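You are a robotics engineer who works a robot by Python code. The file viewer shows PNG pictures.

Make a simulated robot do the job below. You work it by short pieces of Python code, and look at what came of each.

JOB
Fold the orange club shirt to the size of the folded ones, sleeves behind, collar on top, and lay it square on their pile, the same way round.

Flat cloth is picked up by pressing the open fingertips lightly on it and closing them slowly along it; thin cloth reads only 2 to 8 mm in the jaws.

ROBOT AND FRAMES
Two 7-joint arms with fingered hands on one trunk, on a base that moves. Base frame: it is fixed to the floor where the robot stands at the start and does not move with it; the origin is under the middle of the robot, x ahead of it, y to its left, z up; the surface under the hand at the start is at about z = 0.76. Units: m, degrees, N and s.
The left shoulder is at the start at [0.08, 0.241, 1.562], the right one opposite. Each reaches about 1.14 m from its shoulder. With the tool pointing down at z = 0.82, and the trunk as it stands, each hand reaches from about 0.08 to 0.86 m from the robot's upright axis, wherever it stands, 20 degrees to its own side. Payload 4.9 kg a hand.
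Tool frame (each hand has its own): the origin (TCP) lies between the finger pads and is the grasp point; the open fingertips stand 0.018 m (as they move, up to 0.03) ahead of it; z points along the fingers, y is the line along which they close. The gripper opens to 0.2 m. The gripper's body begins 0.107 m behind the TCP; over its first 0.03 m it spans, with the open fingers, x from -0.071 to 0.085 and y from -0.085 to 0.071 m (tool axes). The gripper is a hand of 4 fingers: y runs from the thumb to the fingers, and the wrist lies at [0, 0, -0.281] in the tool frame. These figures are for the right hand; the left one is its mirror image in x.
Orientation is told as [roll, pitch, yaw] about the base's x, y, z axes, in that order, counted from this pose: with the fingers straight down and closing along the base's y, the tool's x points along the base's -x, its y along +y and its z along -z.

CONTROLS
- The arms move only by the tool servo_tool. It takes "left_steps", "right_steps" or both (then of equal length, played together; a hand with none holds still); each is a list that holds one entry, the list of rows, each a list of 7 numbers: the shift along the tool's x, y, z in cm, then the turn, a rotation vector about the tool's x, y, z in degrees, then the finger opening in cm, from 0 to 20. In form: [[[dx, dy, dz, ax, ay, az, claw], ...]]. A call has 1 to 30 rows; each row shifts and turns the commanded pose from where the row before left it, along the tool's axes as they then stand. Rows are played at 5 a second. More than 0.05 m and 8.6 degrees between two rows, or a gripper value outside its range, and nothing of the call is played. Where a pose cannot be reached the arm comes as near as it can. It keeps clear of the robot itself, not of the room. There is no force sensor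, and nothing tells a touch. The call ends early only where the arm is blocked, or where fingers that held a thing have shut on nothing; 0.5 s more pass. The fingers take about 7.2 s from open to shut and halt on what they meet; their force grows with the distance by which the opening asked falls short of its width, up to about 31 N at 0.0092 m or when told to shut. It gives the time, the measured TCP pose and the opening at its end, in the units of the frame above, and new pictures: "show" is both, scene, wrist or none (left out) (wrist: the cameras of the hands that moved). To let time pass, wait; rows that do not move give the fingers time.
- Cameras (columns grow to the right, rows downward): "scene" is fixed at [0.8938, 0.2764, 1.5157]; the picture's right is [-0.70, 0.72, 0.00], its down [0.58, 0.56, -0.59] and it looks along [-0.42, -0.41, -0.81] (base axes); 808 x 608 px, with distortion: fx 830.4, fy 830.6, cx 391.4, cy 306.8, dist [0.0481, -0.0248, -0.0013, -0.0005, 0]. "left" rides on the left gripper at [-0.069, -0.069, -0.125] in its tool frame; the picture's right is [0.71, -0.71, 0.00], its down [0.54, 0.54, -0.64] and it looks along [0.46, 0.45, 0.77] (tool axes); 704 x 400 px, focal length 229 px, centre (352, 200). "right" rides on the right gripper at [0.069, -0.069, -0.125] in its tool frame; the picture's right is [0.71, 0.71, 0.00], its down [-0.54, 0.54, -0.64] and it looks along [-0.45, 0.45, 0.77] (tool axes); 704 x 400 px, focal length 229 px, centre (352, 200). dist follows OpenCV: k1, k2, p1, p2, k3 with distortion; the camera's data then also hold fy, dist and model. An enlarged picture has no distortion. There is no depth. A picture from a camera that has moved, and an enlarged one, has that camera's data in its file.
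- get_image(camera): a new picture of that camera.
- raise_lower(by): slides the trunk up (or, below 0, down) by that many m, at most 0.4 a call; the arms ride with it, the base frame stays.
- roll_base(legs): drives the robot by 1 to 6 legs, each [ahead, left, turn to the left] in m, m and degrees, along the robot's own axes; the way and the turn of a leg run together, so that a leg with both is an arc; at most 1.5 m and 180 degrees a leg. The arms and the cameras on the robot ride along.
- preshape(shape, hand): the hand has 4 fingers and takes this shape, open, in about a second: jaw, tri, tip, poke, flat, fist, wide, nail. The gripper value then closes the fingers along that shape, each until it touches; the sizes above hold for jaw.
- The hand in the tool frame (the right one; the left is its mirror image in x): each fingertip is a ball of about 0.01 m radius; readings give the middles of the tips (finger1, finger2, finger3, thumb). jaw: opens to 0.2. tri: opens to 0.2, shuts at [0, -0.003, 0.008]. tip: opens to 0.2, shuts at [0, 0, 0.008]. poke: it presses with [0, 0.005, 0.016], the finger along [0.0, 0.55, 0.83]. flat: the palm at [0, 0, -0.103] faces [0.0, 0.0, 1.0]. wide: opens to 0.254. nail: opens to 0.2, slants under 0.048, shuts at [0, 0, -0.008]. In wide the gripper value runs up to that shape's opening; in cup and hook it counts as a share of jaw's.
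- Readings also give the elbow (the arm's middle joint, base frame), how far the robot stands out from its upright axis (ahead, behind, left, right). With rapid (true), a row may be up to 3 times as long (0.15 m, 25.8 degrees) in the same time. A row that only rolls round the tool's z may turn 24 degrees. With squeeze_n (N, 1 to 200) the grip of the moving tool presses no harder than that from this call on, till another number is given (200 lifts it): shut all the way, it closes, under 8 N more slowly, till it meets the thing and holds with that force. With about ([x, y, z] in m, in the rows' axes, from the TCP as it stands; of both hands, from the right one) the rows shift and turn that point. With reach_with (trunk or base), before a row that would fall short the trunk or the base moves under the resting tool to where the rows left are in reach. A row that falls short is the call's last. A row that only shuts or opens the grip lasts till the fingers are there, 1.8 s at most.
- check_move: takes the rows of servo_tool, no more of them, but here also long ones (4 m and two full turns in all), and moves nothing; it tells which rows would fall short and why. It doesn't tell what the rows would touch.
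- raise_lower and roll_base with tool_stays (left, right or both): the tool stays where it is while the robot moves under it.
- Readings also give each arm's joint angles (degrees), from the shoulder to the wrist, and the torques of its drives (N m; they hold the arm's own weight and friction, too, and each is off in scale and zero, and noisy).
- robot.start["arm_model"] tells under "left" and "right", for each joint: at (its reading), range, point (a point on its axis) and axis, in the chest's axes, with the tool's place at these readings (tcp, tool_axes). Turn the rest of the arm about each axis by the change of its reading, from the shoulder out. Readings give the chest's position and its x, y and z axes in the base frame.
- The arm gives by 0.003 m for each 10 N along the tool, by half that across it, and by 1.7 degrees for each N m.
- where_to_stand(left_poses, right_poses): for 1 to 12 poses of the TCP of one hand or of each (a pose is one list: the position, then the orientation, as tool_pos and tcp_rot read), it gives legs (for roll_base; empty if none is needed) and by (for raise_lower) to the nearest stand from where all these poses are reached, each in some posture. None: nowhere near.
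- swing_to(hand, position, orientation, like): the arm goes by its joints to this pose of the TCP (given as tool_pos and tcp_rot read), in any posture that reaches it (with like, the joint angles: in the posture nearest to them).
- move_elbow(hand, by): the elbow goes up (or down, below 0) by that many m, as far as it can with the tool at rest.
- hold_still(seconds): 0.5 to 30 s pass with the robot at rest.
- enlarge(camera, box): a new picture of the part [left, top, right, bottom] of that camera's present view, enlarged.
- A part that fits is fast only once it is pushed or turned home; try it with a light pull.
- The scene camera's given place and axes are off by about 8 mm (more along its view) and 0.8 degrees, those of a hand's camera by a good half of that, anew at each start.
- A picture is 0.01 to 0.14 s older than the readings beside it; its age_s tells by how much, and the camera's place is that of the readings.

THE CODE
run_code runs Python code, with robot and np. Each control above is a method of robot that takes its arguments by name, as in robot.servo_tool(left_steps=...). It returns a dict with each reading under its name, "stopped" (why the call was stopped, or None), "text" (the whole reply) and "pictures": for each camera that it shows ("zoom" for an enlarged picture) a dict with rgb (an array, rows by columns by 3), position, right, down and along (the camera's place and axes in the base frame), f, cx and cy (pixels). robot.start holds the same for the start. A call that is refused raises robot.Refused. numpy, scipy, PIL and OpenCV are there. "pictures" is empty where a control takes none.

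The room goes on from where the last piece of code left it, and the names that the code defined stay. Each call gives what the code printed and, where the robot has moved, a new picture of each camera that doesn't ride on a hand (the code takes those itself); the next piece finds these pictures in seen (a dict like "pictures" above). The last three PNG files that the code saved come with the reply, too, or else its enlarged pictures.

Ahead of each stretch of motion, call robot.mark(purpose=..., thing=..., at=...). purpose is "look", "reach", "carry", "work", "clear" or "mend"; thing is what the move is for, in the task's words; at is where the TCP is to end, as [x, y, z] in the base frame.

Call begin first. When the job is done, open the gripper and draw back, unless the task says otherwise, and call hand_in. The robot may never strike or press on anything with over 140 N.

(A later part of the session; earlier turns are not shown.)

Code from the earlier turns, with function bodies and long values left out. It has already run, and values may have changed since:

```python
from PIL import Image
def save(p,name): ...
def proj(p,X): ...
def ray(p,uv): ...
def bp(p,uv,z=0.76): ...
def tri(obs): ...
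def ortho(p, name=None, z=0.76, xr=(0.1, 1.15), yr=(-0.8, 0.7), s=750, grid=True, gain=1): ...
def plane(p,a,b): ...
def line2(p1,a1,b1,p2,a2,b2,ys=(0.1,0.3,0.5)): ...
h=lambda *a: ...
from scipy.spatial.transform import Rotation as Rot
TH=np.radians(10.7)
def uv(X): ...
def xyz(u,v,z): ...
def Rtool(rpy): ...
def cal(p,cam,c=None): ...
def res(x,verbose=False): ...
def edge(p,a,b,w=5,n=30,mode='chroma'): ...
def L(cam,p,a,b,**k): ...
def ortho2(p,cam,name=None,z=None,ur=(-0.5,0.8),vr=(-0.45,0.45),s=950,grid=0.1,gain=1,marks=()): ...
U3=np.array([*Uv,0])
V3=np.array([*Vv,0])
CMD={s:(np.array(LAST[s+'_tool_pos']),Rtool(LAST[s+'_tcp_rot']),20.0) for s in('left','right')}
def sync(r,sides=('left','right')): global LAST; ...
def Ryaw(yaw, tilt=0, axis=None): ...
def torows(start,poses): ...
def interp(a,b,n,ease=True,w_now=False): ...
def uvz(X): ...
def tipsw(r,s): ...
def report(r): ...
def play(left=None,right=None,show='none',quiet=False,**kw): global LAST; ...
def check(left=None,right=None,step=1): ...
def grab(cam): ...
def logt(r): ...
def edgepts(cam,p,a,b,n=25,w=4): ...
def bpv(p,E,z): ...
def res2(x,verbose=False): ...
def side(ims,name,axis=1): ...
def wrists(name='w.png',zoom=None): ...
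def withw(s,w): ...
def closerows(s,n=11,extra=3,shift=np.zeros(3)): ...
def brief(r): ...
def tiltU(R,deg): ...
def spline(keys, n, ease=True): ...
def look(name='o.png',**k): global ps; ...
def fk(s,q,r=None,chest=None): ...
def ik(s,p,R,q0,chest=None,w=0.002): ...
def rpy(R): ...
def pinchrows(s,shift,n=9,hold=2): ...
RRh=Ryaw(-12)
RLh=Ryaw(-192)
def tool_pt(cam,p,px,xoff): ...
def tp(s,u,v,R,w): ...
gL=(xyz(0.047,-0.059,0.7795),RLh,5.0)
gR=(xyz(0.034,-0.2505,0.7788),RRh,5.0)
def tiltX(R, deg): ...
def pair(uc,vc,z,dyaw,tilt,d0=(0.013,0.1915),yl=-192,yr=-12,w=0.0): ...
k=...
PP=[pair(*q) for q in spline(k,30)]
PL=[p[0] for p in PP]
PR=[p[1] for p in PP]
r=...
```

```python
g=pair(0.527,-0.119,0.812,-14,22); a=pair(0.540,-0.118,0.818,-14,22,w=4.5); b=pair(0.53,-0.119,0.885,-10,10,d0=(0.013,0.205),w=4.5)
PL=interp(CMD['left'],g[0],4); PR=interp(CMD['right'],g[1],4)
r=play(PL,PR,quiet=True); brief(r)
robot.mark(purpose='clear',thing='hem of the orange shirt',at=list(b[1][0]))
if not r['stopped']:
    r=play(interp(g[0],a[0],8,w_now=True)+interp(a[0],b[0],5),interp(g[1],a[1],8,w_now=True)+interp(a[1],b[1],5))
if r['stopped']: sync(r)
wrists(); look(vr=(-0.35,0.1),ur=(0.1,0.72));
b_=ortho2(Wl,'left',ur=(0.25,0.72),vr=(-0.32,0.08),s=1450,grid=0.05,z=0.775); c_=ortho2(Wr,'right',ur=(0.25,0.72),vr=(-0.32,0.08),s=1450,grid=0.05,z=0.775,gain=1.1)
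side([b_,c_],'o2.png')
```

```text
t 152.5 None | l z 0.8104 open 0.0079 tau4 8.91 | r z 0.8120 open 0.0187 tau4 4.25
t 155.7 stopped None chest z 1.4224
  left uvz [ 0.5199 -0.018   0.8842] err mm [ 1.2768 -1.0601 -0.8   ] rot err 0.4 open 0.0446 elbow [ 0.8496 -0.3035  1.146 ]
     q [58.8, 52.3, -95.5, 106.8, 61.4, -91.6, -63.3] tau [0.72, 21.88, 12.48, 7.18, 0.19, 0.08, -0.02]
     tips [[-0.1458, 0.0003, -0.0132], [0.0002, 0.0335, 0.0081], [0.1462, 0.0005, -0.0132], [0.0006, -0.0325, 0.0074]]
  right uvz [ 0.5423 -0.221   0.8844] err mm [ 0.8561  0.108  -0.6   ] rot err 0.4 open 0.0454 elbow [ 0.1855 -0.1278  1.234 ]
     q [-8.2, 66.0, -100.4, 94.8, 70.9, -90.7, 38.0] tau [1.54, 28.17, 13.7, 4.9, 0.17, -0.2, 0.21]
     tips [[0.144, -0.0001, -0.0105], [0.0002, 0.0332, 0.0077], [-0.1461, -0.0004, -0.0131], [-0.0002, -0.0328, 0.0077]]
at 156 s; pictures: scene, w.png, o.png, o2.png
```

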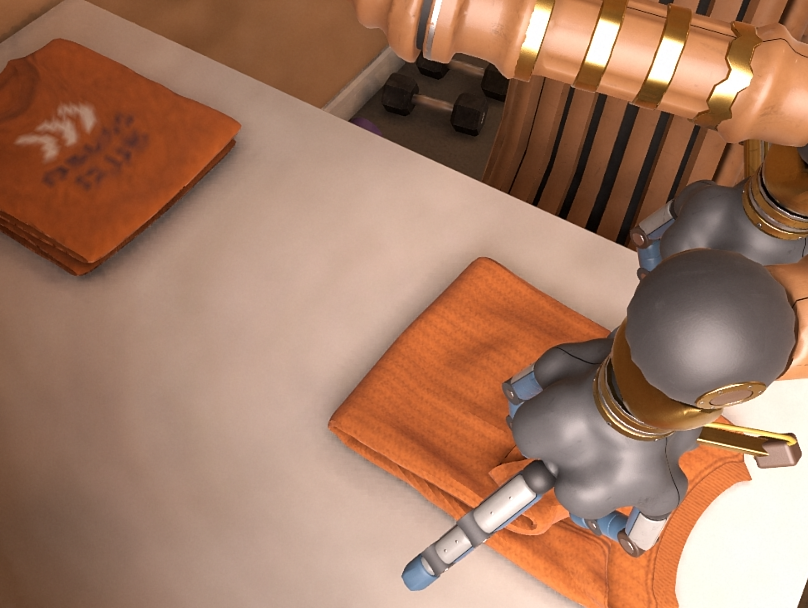

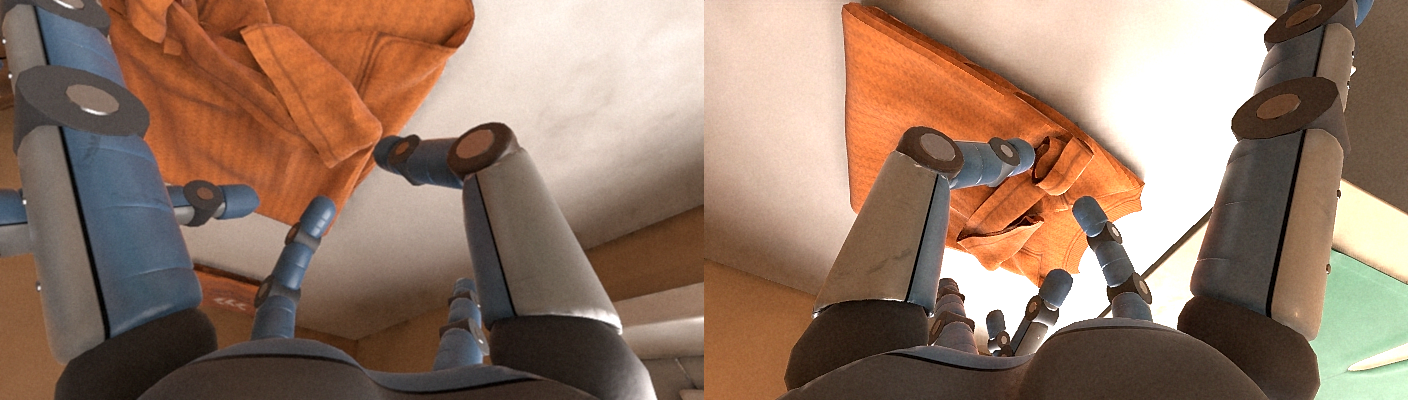

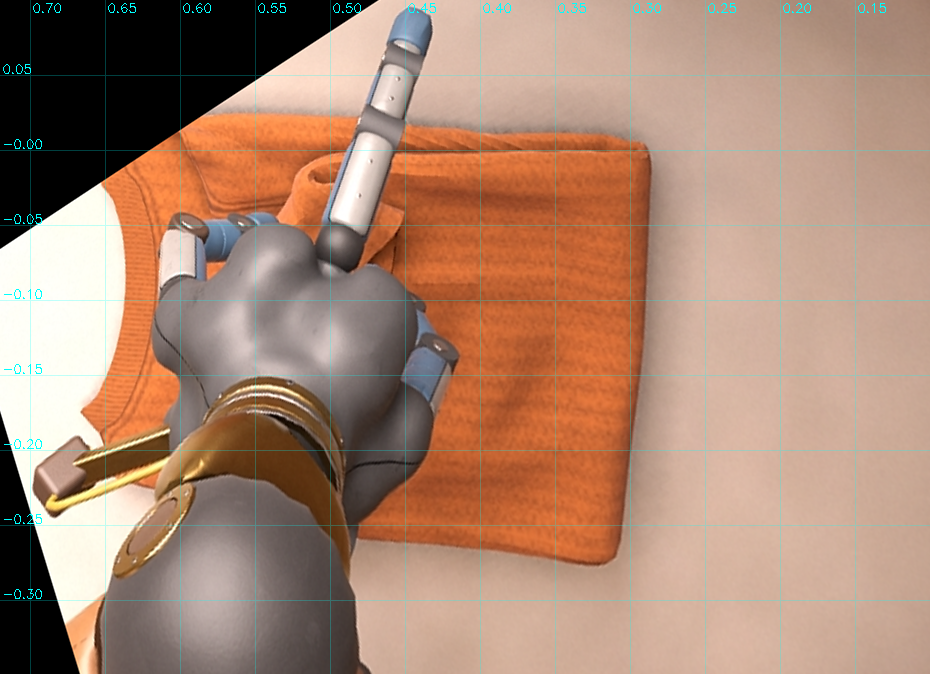

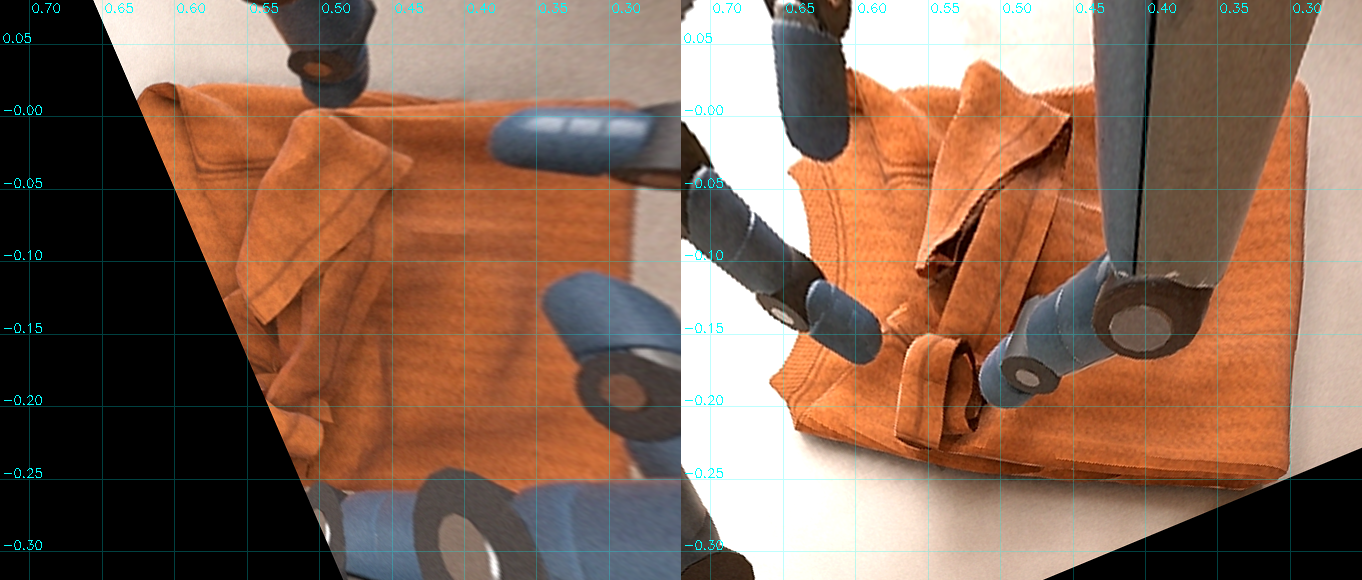

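```python
def chest_at(u,v,head,z):
    C=Rot.from_euler('z',np.degrees(TH)+head,degrees=True).as_matrix(); return C,xyz(u,v,z)
keys=[(0.318,-0.125,0.785,0,-5),(0.27,-0.128,0.95,1,10),(0.17,-0.132,1.12,2,28),(-0.1,-0.138,1.17,4,40),(-0.40,-0.14,1.15,4,45),(-0.25,-0.14,0.98,4,45),(-0.06,-0.14,0.84,4,50)]
for head,zc in [(-45,1.56),(-35,1.56),(-45,1.62)]:
    ch=chest_at(0.333,-0.602,head,zc); print('head',head,zc)
    ql=np.array([40,45,-80,100,50,-90,-60.]); qr=np.array([30,45,-90,90,50,-90,0.])
    for kk in keys:
        Lp,Rp=pair(*kk,d0=(-0.016,0.215),yl=-195,yr=-15)
        ql,el=ik('left',Lp[0],Lp[1],ql,ch); qr,er=ik('right',Rp[0],Rp[1],qr,ch)
        print(kk[:3],'L',ql.round(),round(el,2),uvz(fk('left',ql,chest=ch)[2][3]).round(2),'R',qr.round(),round(er,2),uvz(fk('right',qr,chest=ch)[2][3]).round(2))
```

```text
head -45 1.56
(0.318, -0.125, 0.785) L [  92.   45. -126.   97.   35.  -76.  -30.] 0.0 [ 0.65 -0.15  1.23] R [ -10.   37. -100.   79.   40.  -71.  -20.] 0.0 [-0.01 -0.48  1.2 ]
(0.27, -0.128, 0.95) L [  99.   50. -117.  117.   49.  -81.  -31.] 0.0 [ 0.7  -0.15  1.26] R [-11.  48. -97.  97.  46. -99. -11.] 0.0 [-0.04 -0.42  1.26]
(0.17, -0.132, 1.12) L [ 93.  50. -99. 127.  65. -82. -26.] 0.0 [ 0.68 -0.12  1.27] R [ -11.   70. -100.  107.   68. -115.   -1.] 0.0 [-0.09 -0.35  1.4 ]
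(-0.1, -0.138, 1.17) L [ 56.  51. -83. 110.  61. -68. -11.] 0.0 [ 0.48 -0.03  1.28] R [  12.   84. -110.  114.   63. -112.  -21.] 0.0 [-0.24 -0.45  1.5 ]
(-0.4, -0.14, 1.15) L [ 13.  62. -70.  58.  71. -48. -21.] 0.0 [ 0.2  -0.06  1.37] R [  28.   91. -119.   96.   52.  -90.  -46.] 0.0 [-0.31 -0.56  1.55]
(-0.25, -0.14, 0.98) L [ 33.  45. -81.  72.  64. -42. -27.] 0.0 [ 0.35 -0.07  1.25] R [  17.   74. -126.   92.   44.  -94.  -31.] 0.0 [-0.25 -0.49  1.42]
(-0.06, -0.14, 0.84) L [  67.   32. -100.   76.   77.  -36.  -60.] 0.0 [ 0.5  -0.15  1.18] R [  -7.   56. -124.   72.   42.  -99.  -19.] 0.0 [-0.08 -0.42  1.29]
head -35 1.56
(0.318, -0.125, 0.785) L [  78.   39. -117.   92.   33.  -80.  -35.] 0.0 [ 0.64 -0.18  1.2 ] R [   3.   35. -104.   84.   37.  -72.  -15.] 0.0 [-0.03 -0.46  1.19]
(0.27, -0.128, 0.95) L [  85.   43. -109.  113.   46.  -87.  -35.] 0.0 [ 0.69 -0.18  1.22] R [  -0.   46.  -99.  101.   44. -101.   -7.] 0.0 [-0.05 -0.4   1.25]
(0.17, -0.132, 1.12) L [ 76.  44. -91. 122.  62. -88. -28.] 0.0 [ 0.66 -0.14  1.24] R [  -2.   70. -102.  112.   70. -115.    5.] 0.0 [-0.1  -0.31  1.4 ]
(-0.1, -0.138, 1.17) L [ 39.  49. -76. 102.  61. -70. -15.] 0.0 [ 0.47 -0.05  1.28] R [  23.   86. -112.  120.   65. -112.  -14.] 0.0 [-0.26 -0.41  1.51]
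(-0.4, -0.14, 1.15) L [ -6.  65. -62.  42.  75. -48. -33.] 0.0 [ 0.19 -0.12  1.39] R [  41.   94. -123.  104.   53.  -90.  -41.] 0.0 [-0.33 -0.54  1.57]
(-0.25, -0.14, 0.98) L [ 14.  45. -70.  62.  66. -44. -35.] 0.0 [ 0.33 -0.11  1.26] R [  28.   76. -130.   99.   45.  -95.  -25.] 0.0 [-0.27 -0.46  1.43]
(-0.06, -0.14, 0.84) L [ 44.  25. -77.  68.  71. -44. -66.] 0.0 [ 0.48 -0.2   1.16] R [   5.   56. -127.   78.   43. -101.  -14.] 0.0 [-0.11 -0.39  1.29]
head -45 1.62
(0.318, -0.125, 0.785) L [  90.   41. -126.   87.   33.  -70.  -32.] 0.0 [ 0.62 -0.16  1.27] R [-15.  35. -98.  68.  40. -63. -22.] 0.0 [ 0.02 -0.48  1.25]
(0.27, -0.128, 0.95) L [  99.   49. -121.  111.   46.  -75.  -33.] 0.0 [ 0.69 -0.16  1.31] R [-12.  46. -99.  90.  44. -93. -12.] 0.0 [-0.03 -0.43  1.31]
(0.17, -0.132, 1.12) L [  96.   48. -105.  123.   61.  -77.  -30.] 0.0 [ 0.68 -0.14  1.31] R [ -11.   62. -100.  103.   58. -115.   -6.] 0.0 [-0.08 -0.37  1.41]
(-0.1, -0.138, 1.17) L [ 58.  47. -87. 106.  59. -64. -15.] 0.0 [ 0.48 -0.05  1.32] R [  13.   77. -112.  110.   55. -112.  -23.] 0.0 [-0.23 -0.46  1.51]
(-0.4, -0.14, 1.15) L [ 10.  60. -71.  52.  74. -43. -27.] 0.0 [ 0.2  -0.08  1.41] R [  28.   85. -120.   92.   47.  -89.  -46.] 0.0 [-0.3  -0.55  1.56]
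(-0.25, -0.14, 0.98) L [ 30.  43. -80.  63.  68. -37. -35.] 0.0 [ 0.33 -0.09  1.3 ] R [  16.   68. -126.   84.   39.  -92.  -33.] 0.0 [-0.23 -0.49  1.43]
(-0.06, -0.14, 0.84) L [ 60.  24. -87.  63.  80. -38. -76.] 0.0 [ 0.46 -0.19  1.21] R [ -11.   49. -121.   59.   38.  -93.  -23.] 0.0 [-0.04 -0.43  1.31]
at 156 s; pictures: none, as the robot has not moved
```

```python
FD=dict(d0=(-0.017,0.212),yl=-197,yr=-17)
h_=pair(0.32,-0.125,0.85,0,-5,w=4.5,**FD)
PL=interp(CMD['left'],h_[0],9); PR=interp(CMD['right'],h_[1],9)
robot.mark(purpose='reach',thing='cross fold of the orange shirt',at=list(xyz(0.33,-0.231,0.782)))
r=check(PL,PR)
if 'every row' in r['text']:
    r=play(PL,PR,quiet=True); brief(r)
    r=robot.raise_lower(by=0.19,tool_stays='both'); print(r['stopped'])
    r=robot.roll_base(legs=[[0,0,-40]],tool_stays='both'); sync(r); report(r); print(uv(np.array(r['robot x, y, heading'])),r['robot x, y, heading'],r['stands out'])
    wrists(); a_=look(None,vr=(-0.32,0.08),ur=(0.22,0.72),z=0.775,s=1300)
    b_=ortho2(Wl,'left',ur=(0.22,0.45),vr=(-0.32,0.08),s=1300,grid=0.05,z=0.775); c_=ortho2(Wr,'right',ur=(0.22,0.6),vr=(-0.32,0.08),s=1300,grid=0.05,z=0.775,gain=1.1)
    side([a_,b_,c_],'o2.png')
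```

```text
every row is in reach
left fingertips at the last pose, as now bent (base frame): [[0.495, 0.001, 0.862], [0.637, -0.046, 0.838], [0.786, -0.031, 0.862], [0.644, 0.018, 0.843]]
right fingertips at the last pose, as now bent (base frame): [[0.287, -0.022, 0.861], [0.434, -0.003, 0.845], [0.575, -0.054, 0.863], [0.427, -0.069, 0.839]]
t 158.6 None | l z 0.8491 open 0.0446 tau4 7.25 | r z 0.8498 open 0.0454 tau4 7.35
None
t 168.1 stopped None chest z 1.6129
  left uvz [ 0.3178 -0.0195  0.849 ] err mm [0. 0. 0.] rot err 0.0 open 0.0446 elbow [ 0.6612 -0.1468  1.288 ]
     q [85.2, 46.5, -125.0, 98.8, 35.9, -76.3, -29.7] tau [0.84, 16.67, 9.21, 8.47, -0.34, -0.09, 0.02]
     tips [[-0.1458, 0.0003, -0.0132], [-0.0002, 0.0327, 0.0083], [0.1462, 0.0005, -0.0132], [0.0006, -0.0325, 0.0074]]
  right uvz [ 0.3333 -0.2295  0.8491] err mm [0. 0. 0.] rot err 0.0 open 0.0454 elbow [-0.0287 -0.3677  1.331 ]
     q [-13.0, 53.3, -117.0, 83.3, 52.1, -59.8, 1.3] tau [2.9, 23.14, 10.78, 6.59, -0.23, 0.31, 0.28]
     tips [[0.144, -0.0001, -0.0105], [0.0002, 0.0332, 0.0077], [-0.1461, -0.0004, -0.0131], [-0.0002, -0.0328, 0.0077]]
[ 0.3281 -0.603 ] [0.0646, -0.1071, -29.0] [0.61, 0.3, 0.64, 0.33]
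at 168 s; pictures: scene, w.png, o2.png
```

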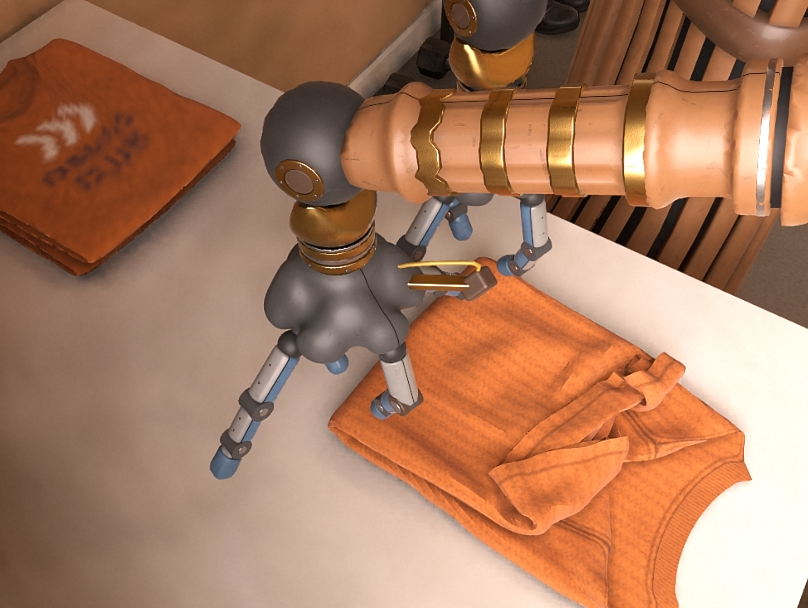

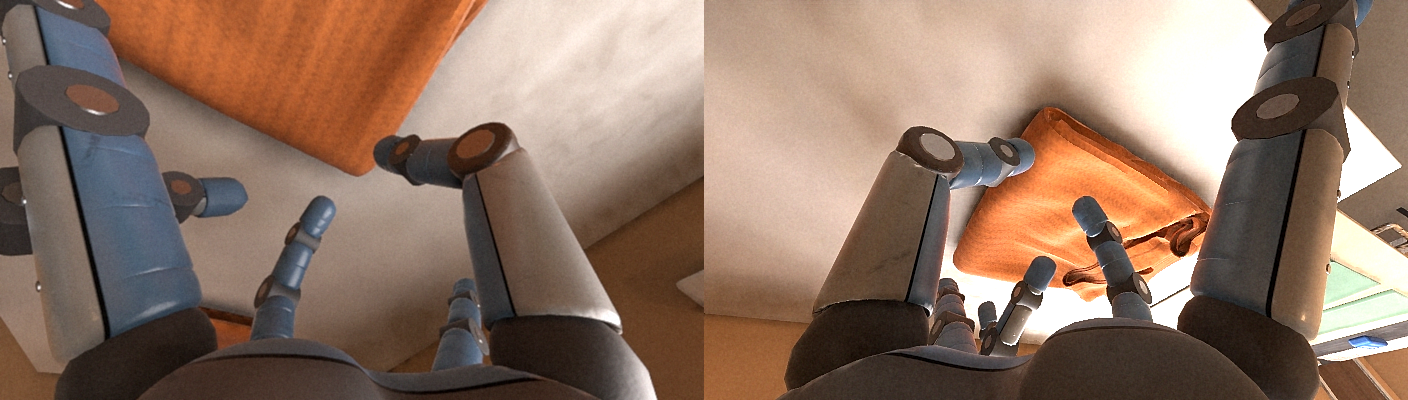

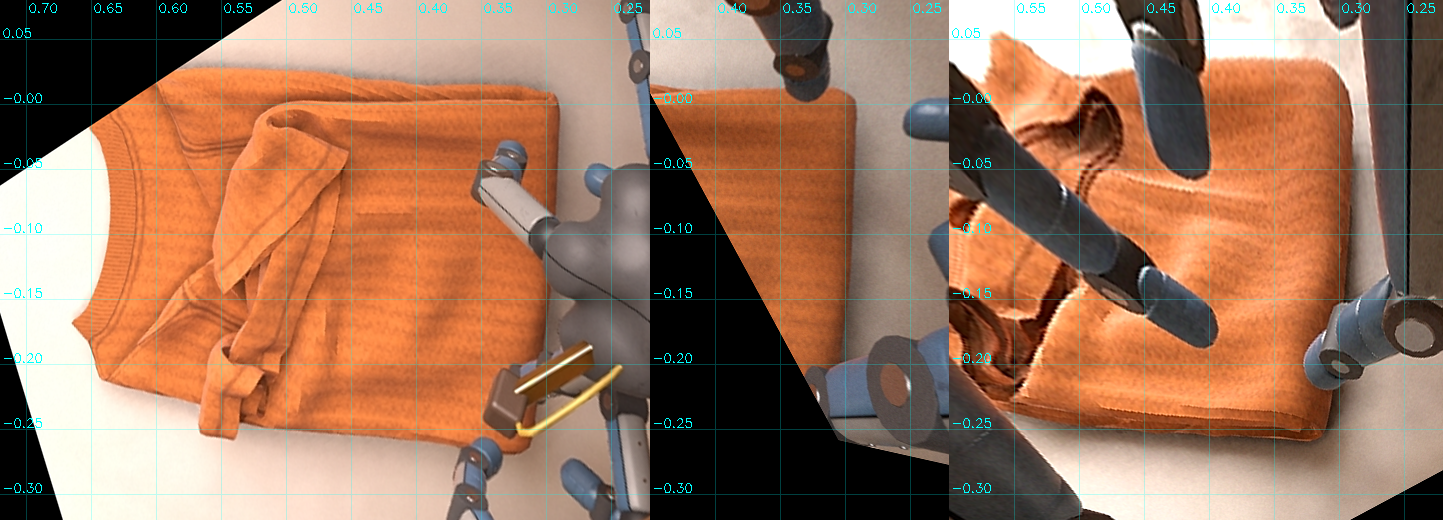

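```python
zr=robot.enlarge(camera='right',box=[270,85,450,187])['pictures']['zoom']; zs=robot.enlarge(camera='scene',box=[310,370,430,460])['pictures']['zoom']
zs3=robot.enlarge(camera='scene',box=[440,230,560,320])['pictures']['zoom']; zl=robot.enlarge(camera='left',box=[280,90,460,192])['pictures']['zoom']
side([zr['rgb'],zs3['rgb']],'z.png'); side([zl['rgb'],zs['rgb']],'z2.png')
```

```text
at 168 s; pictures: z.png, z2.png
```

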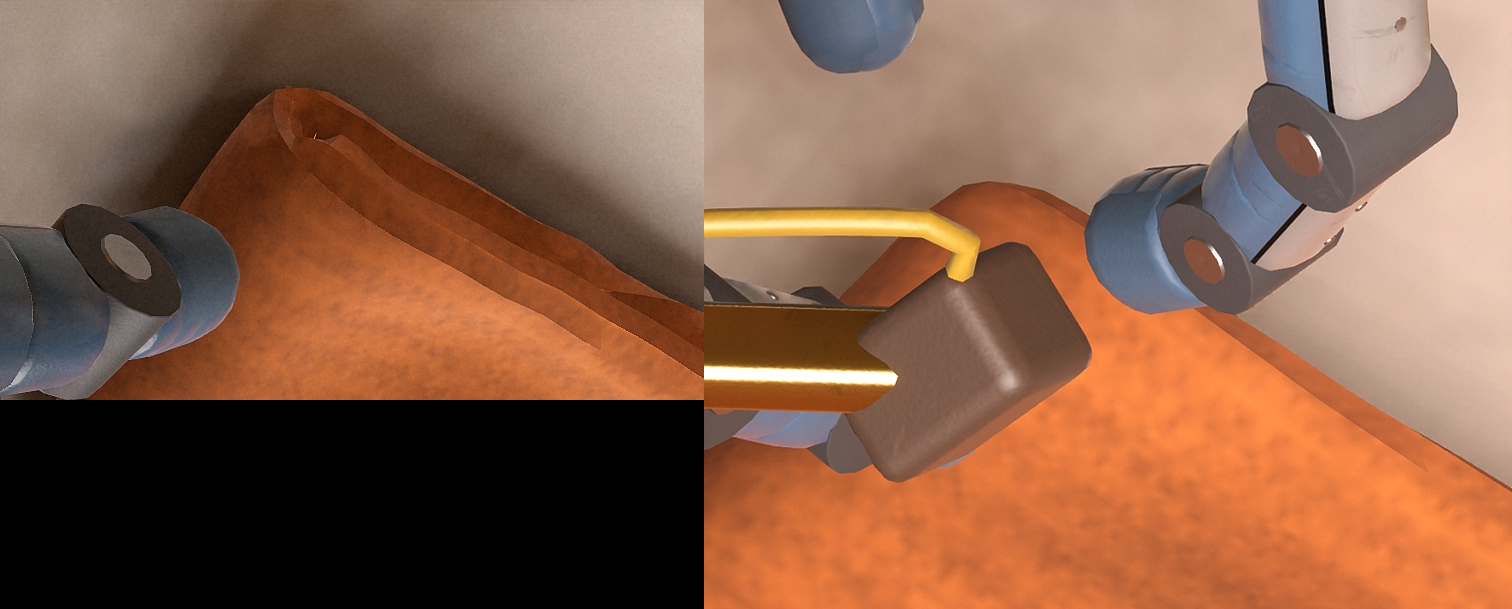

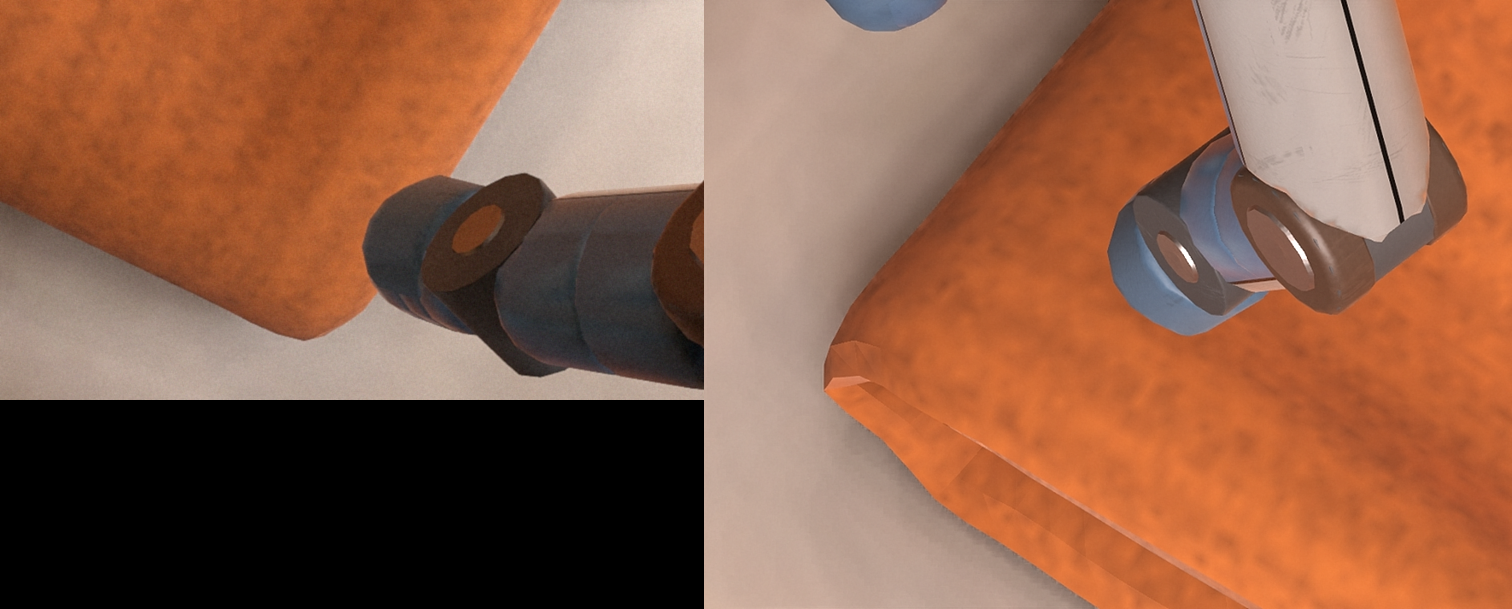

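```python
FD=dict(d0=(-0.019,0.205),yl=-197,yr=-17)
g=pair(0.3215,-0.1255,0.7812,0,-5,w=4.5,**FD)
r=play(interp(CMD['left'],g[0],7),interp(CMD['right'],g[1],7),quiet=True); brief(r)
wrists('w0.png',zoom=[180,90,524,290])
if not r['stopped']:
    c=pair(0.3275,-0.125,0.7805,0,-5,w=0,**FD); l=pair(0.3255,-0.125,0.80,0,-4,w=0,**FD)
    PL=interp(g[0],c[0],11,ease=False,w_now=True)+interp(c[0],l[0],4); PR=interp(g[1],c[1],11,ease=False,w_now=True)+interp(c[1],l[1],4)
    r=play(PL,PR)
if r['stopped']: sync(r)
wrists(zoom=[180,90,524,290])
```

```text
t 169.9 None | l z 0.7822 open 0.0451 tau4 7.02 | r z 0.7832 open 0.0458 tau4 3.96
t 176.2 stopped None chest z 1.6132
  left uvz [ 0.3148 -0.0232  0.7996] err mm [-1.227  -0.6598 -0.4   ] rot err 0.1 open 0.0118 elbow [ 0.6433 -0.1542  1.273 ]
     q [83.7, 43.6, -126.1, 91.3, 34.7, -70.5, -31.3] tau [0.67, 16.25, 9.47, 7.92, -0.44, -0.07, -0.06]
     tips [[-0.1165, 0.0004, 0.0064], [0.0, 0.0011, 0.0065], [0.1164, -0.0001, 0.0066], [0.0, -0.0216, 0.0059]]
  right uvz [ 0.3335 -0.2291  0.8002] err mm [-1.4725 -1.5578  0.2   ] rot err 0.3 open 0.013 elbow [-0.0012 -0.3788  1.309 ]
     q [-16.3, 49.6, -116.3, 74.6, 51.6, -56.3, -1.1] tau [2.07, 22.31, 9.8, 5.92, 0.0, 0.27, 0.2]
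     tips [[0.1231, 0.0002, 0.0039], [0.0012, 0.0212, 0.005], [-0.1165, 0.0003, 0.0062], [0.0001, -0.0009, 0.0055]]
at 176 s; pictures: scene, w0.png, w.png
```

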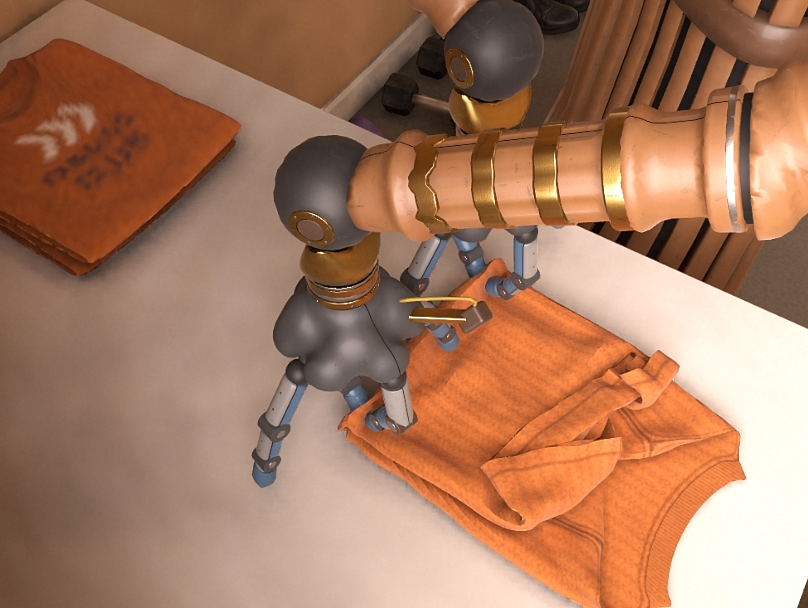

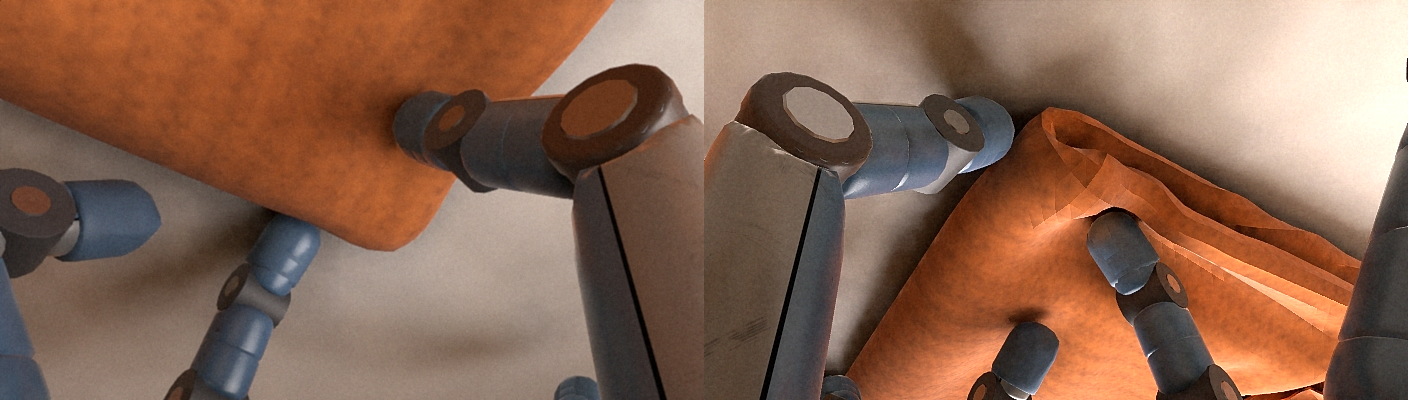

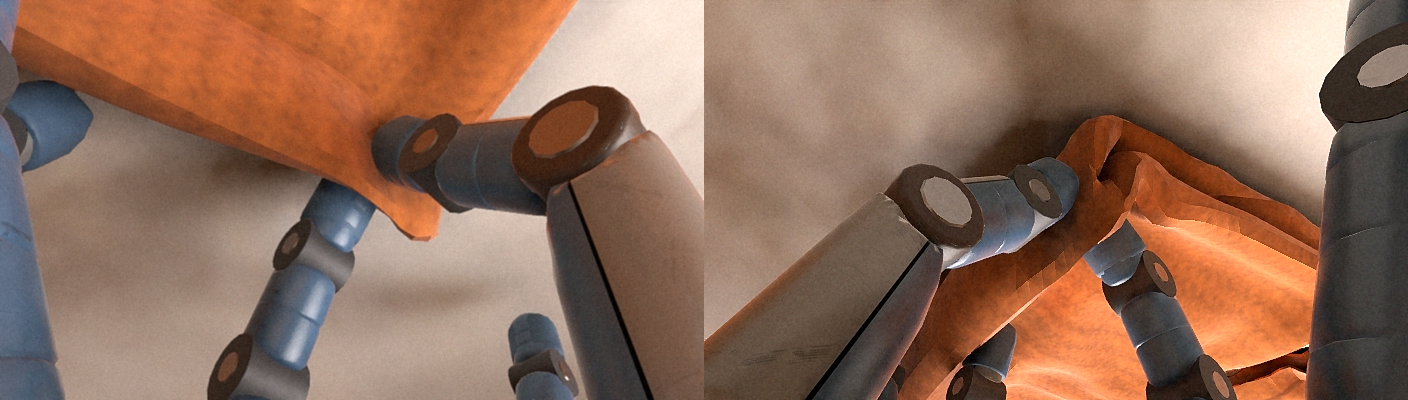

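```python
k=[(0,0.3255,-0.125,0.80,0,-4),(0.25,0.312,-0.126,0.905,1,0),(0.5,0.275,-0.129,1.03,2.5,7),(0.75,0.20,-0.133,1.135,4.3,15),(1,0.09,-0.138,1.175,5.3,24)]
PP=[pair(*q,**FD) for q in spline(k,28)]; PL=[p[0] for p in PP]; PR=[p[1] for p in PP]
r=check(PL,PR)
if 'every row' in r['text']:
    robot.mark(purpose='carry',thing='folded orange shirt to the pile',at=list(xyz(-0.39,-0.24,1.14)))
    r=play(PL,PR)
    if r['stopped']: sync(r)
    wrists()
```

```text
every row is in reach
left fingertips at the last pose, as now bent (base frame): [[0.549, -0.237, 1.17], [0.665, -0.241, 1.169], [0.781, -0.241, 1.17], [0.666, -0.219, 1.161]]
right fingertips at the last pose, as now bent (base frame): [[0.34, -0.275, 1.172], [0.462, -0.258, 1.162], [0.579, -0.28, 1.17], [0.463, -0.279, 1.17]]
t 182.6 stopped None chest z 1.6129
  left uvz [ 0.0888 -0.0357  1.175 ] err mm [-1.2296 -0.6774  0.    ] rot err 0.2 open 0.0118 elbow [ 0.5947 -0.08    1.312 ]
     q [69.7, 47.8, -90.9, 122.6, 58.6, -87.2, -15.0] tau [0.93, 18.01, 11.68, 8.04, -0.21, 1.03, 0.04]
     tips [[-0.1156, 0.0004, 0.007], [-0.0002, 0.0026, 0.0081], [0.1164, -0.0001, 0.0066], [-0.0008, -0.0206, 0.0057]]
  right uvz [ 0.0887 -0.2422  1.175 ] err mm [-1.273  -1.3005  0.    ] rot err 0.3 open 0.0132 elbow [-0.1761 -0.3416  1.554 ]
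     q [2.7, 84.3, -110.9, 118.0, 74.6, -98.8, 0.6] tau [2.14, 26.11, 12.8, 2.46, 0.0, -0.89, 0.24]
     tips [[0.1231, 0.0002, 0.0039], [-0.0004, 0.02, 0.0039], [-0.1165, 0.0003, 0.0062], [-0.0003, -0.0021, 0.0074]]
at 183 s; pictures: scene, w.png
```

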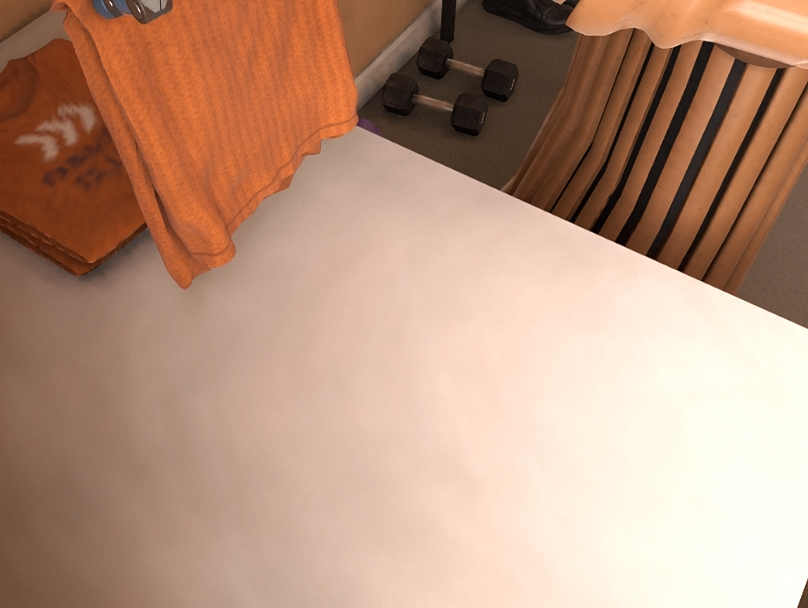

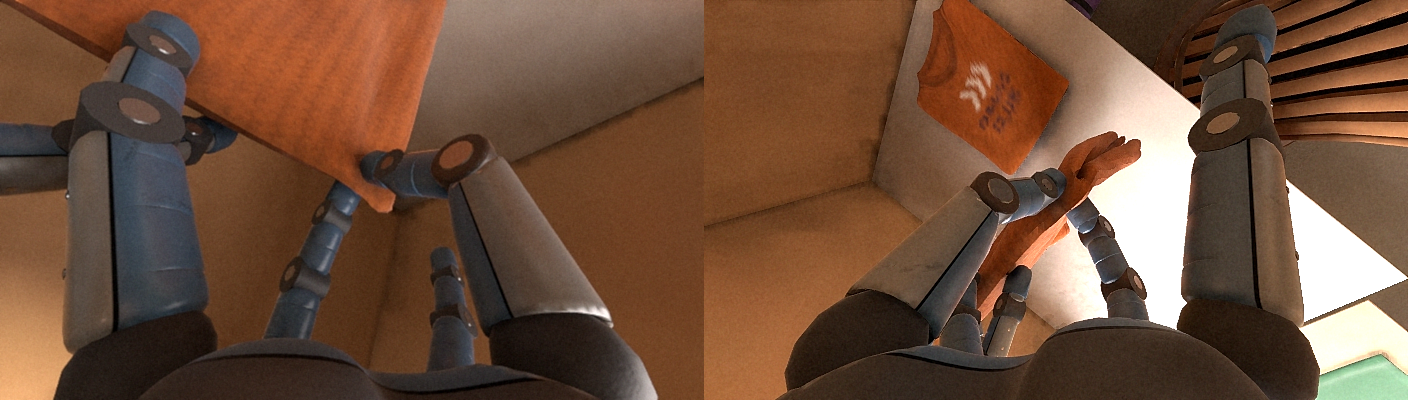

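```python
ZPR=robot.enlarge(camera='right',box=[150,0,480,190])['pictures']['zoom']; zs=robot.enlarge(camera='scene',box=[40,0,440,300])['pictures']['zoom']
side([np.clip(ZPR['rgb']*1.3,0,255).astype(np.uint8),zs['rgb']],'z.png')
ortho2(ZPR,'right','o.png',ur=(-0.5,0.05),vr=(-0.35,0.08),s=1800,grid=0.05,z=0.793,gain=1.5);
zh=robot.enlarge(camera='right',box=[330,100,470,200])['pictures']['zoom']; save(zh,'zh.png')
```

```text
at 185 s; pictures: z.png, o.png, zh.png
```

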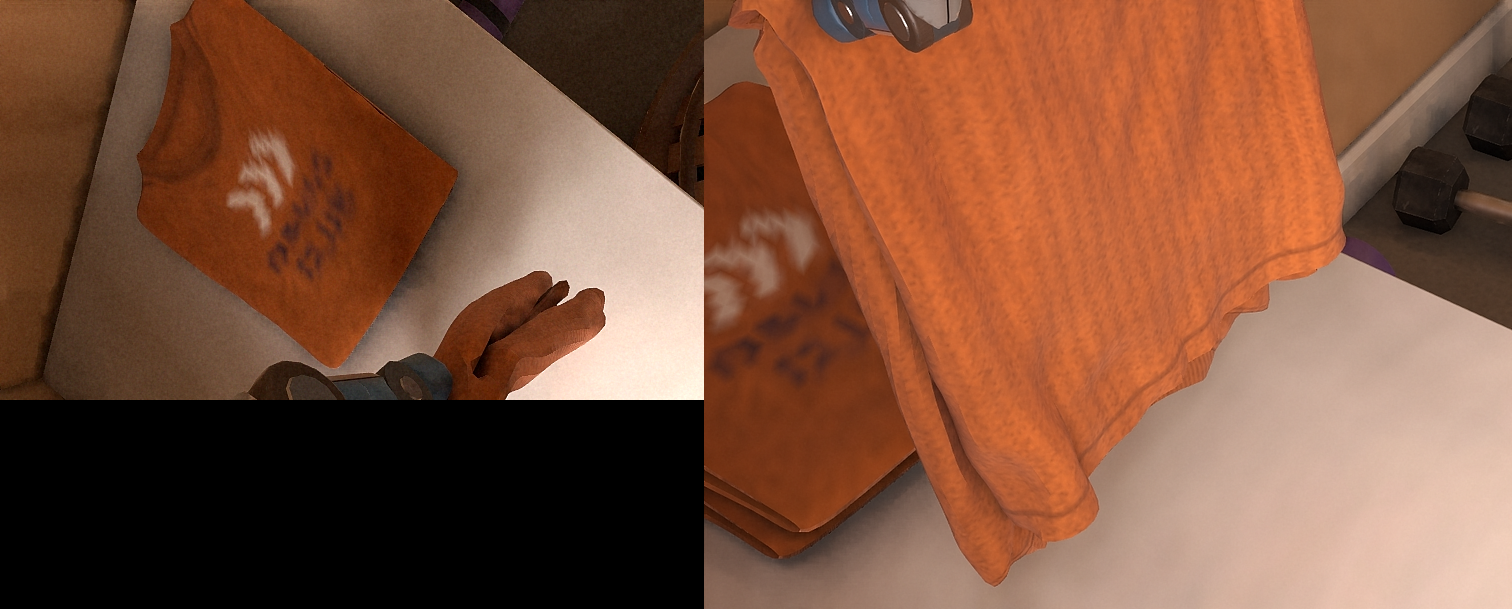

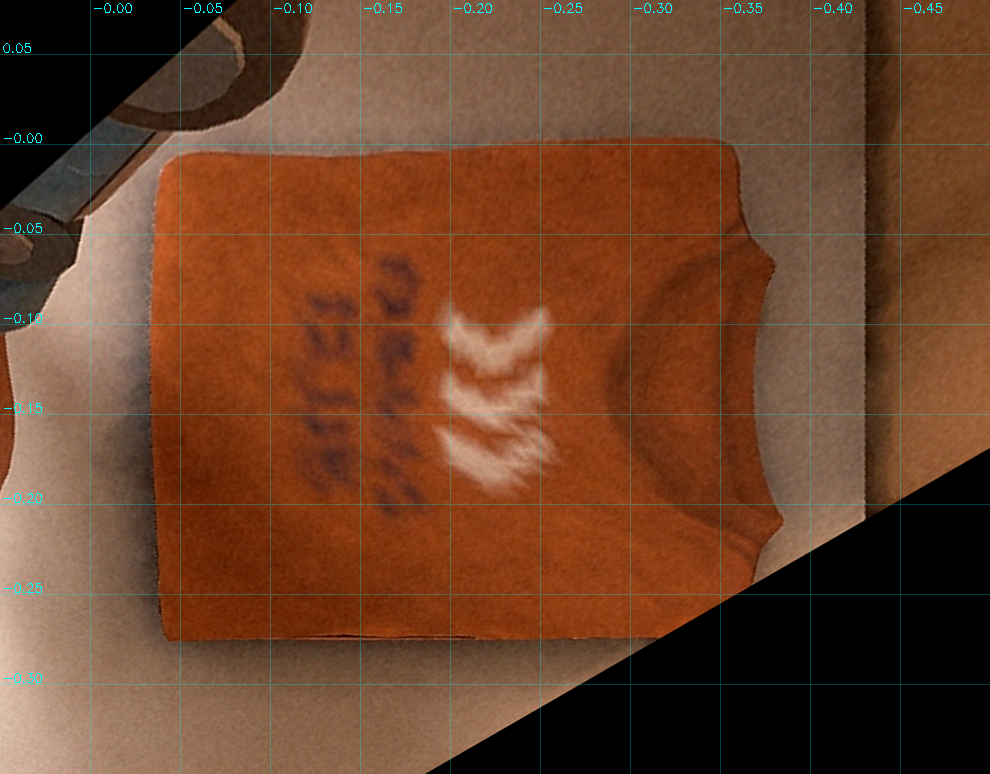

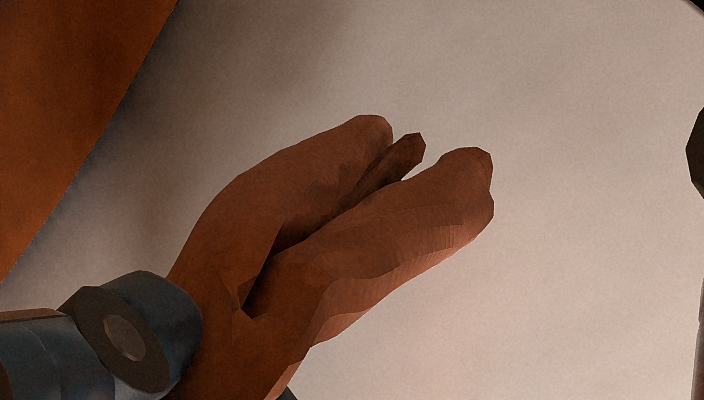

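```python
k=[(0,0.09,-0.138,1.175,5.3,24),(0.45,-0.14,-0.1375,1.178,5.3,38),(0.8,-0.335,-0.137,1.165,5.3,46),(1,-0.398,-0.137,1.138,5.3,48)]
PP=[pair(*q,**FD) for q in spline(k,24)]; PL=[p[0] for p in PP]; PR=[p[1] for p in PP]
print(min(uvz(p[0])[0] for p in PL+PR))
r=check(PL,PR)
if 'every row' in r['text']:
    r=play(PL,PR)
    if r['stopped']: sync(r)
    wrists()
    zs=robot.enlarge(camera='scene',box=[0,0,300,290])['pictures']['zoom']; save(zs,'z.png')
```

```text
-0.39800860058051907
every row is in reach
left fingertips at the last pose, as now bent (base frame): [[0.641, -0.719, 1.133], [0.757, -0.723, 1.134], [0.873, -0.723, 1.134], [0.757, -0.706, 1.12]]
right fingertips at the last pose, as now bent (base frame): [[0.432, -0.755, 1.135], [0.555, -0.744, 1.121], [0.671, -0.761, 1.134], [0.555, -0.761, 1.135]]
t 191.0 stopped None chest z 1.6137
  left uvz [-0.3992 -0.0354  1.1373] err mm [-1.1713 -1.3665 -0.7   ] rot err 0.4 open 0.0125 elbow [ 0.2089 -0.101   1.382 ]
     q [3.4, 56.3, -62.8, 50.9, 70.9, -43.5, -32.4] tau [1.11, 38.63, 10.72, 8.97, 0.45, 1.45, -0.02]
     tips [[-0.1156, 0.0004, 0.007], [-0.0011, 0.0031, 0.0088], [0.1164, -0.0001, 0.0066], [-0.0003, -0.0191, 0.0036]]
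  right uvz [-0.3996 -0.2411  1.1384] err mm [-1.5783 -1.1424  0.4   ] rot err 0.4 open 0.0127 elbow [-0.3125 -0.5089  1.585 ]
     q [29.9, 89.6, -127.7, 96.7, 50.2, -88.6, -36.8] tau [2.37, 32.53, 11.44, -1.33, -1.13, -1.34, 0.2]
     tips [[0.1231, 0.0002, 0.0039], [0.0003, 0.019, 0.0033], [-0.1165, 0.0003, 0.0062], [-0.0004, -0.0026, 0.0074]]
at 192 s; pictures: scene, w.png, z.png
```

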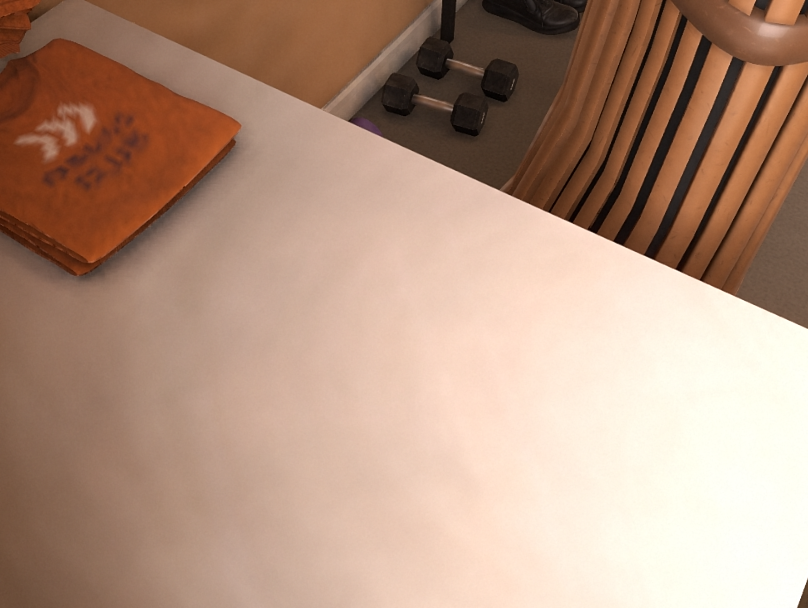

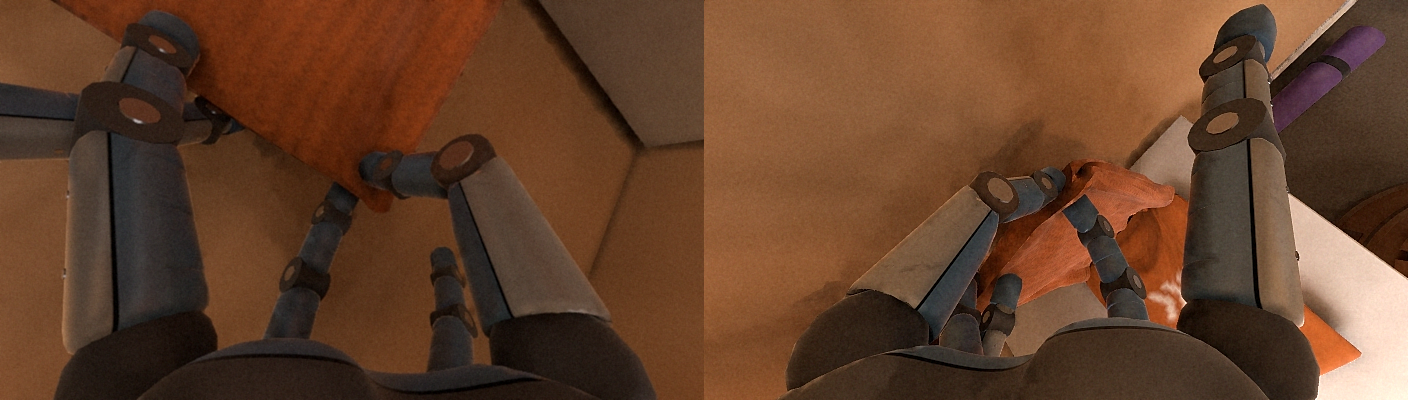

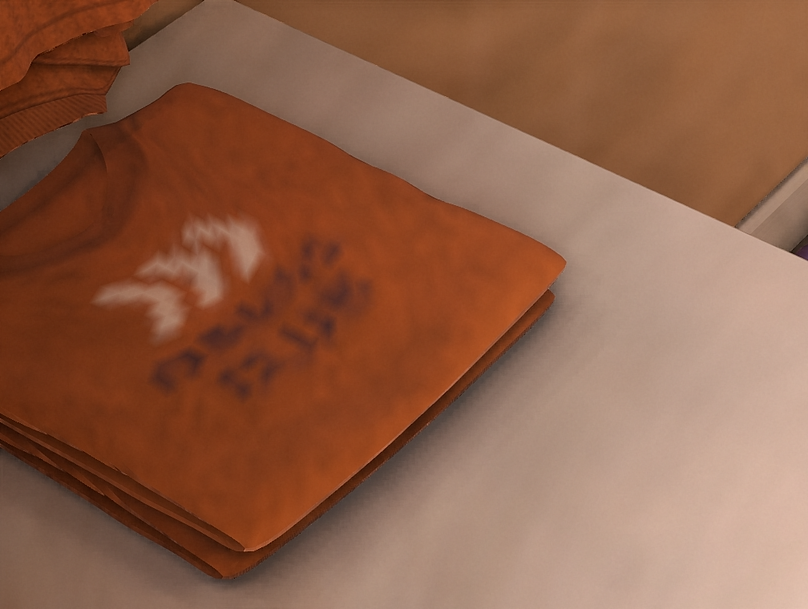

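```python
def at_v(p,px,v):
    d=ray(p,px); o=p['position']; t=(v-uv(o)[1])/(d@V3); return uvz(o+t*d)
q=cal(zs,'scene')
for n,px,vs in [('collar tip',(107,112),(-0.205,-0.215,-0.225)),('shoulder',(130,63),(-0.25,-0.26,-0.27)),('hem mid',(30,70),(-0.15,-0.17,-0.19))]:
    print(n,[at_v(q,px,v) for v in vs])
zr=robot.enlarge(camera='right',box=[340,130,520,310])['pictures']['zoom']; Image.fromarray(np.clip(zr['rgb']*1.6,0,255).astype(np.uint8)).resize((1408,800)).save('z.png')
print(proj(cal(zr,'right'),np.array([xyz(-0.383,-0.21,0.793),xyz(-0.37,-0.27,0.793),xyz(-0.39,-0.265,0.83)]))*2)
```

```text
collar tip [array([-0.3496, -0.205 ,  0.8126]), array([-0.3678, -0.215 ,  0.7983]), array([-0.386 , -0.225 ,  0.7841])]
shoulder [array([-0.3788, -0.25  ,  0.8093]), array([-0.396 , -0.26  ,  0.7962]), array([-0.4132, -0.27  ,  0.783 ])]
hem mid [array([-0.3106, -0.15  ,  0.8941]), array([-0.3497, -0.17  ,  0.8657]), array([-0.3889, -0.19  ,  0.8373])]
[[739.2507 349.9414]
 [866.6544 274.8186]
 [808.9443 249.3691]]
at 192 s; pictures: z.png
```

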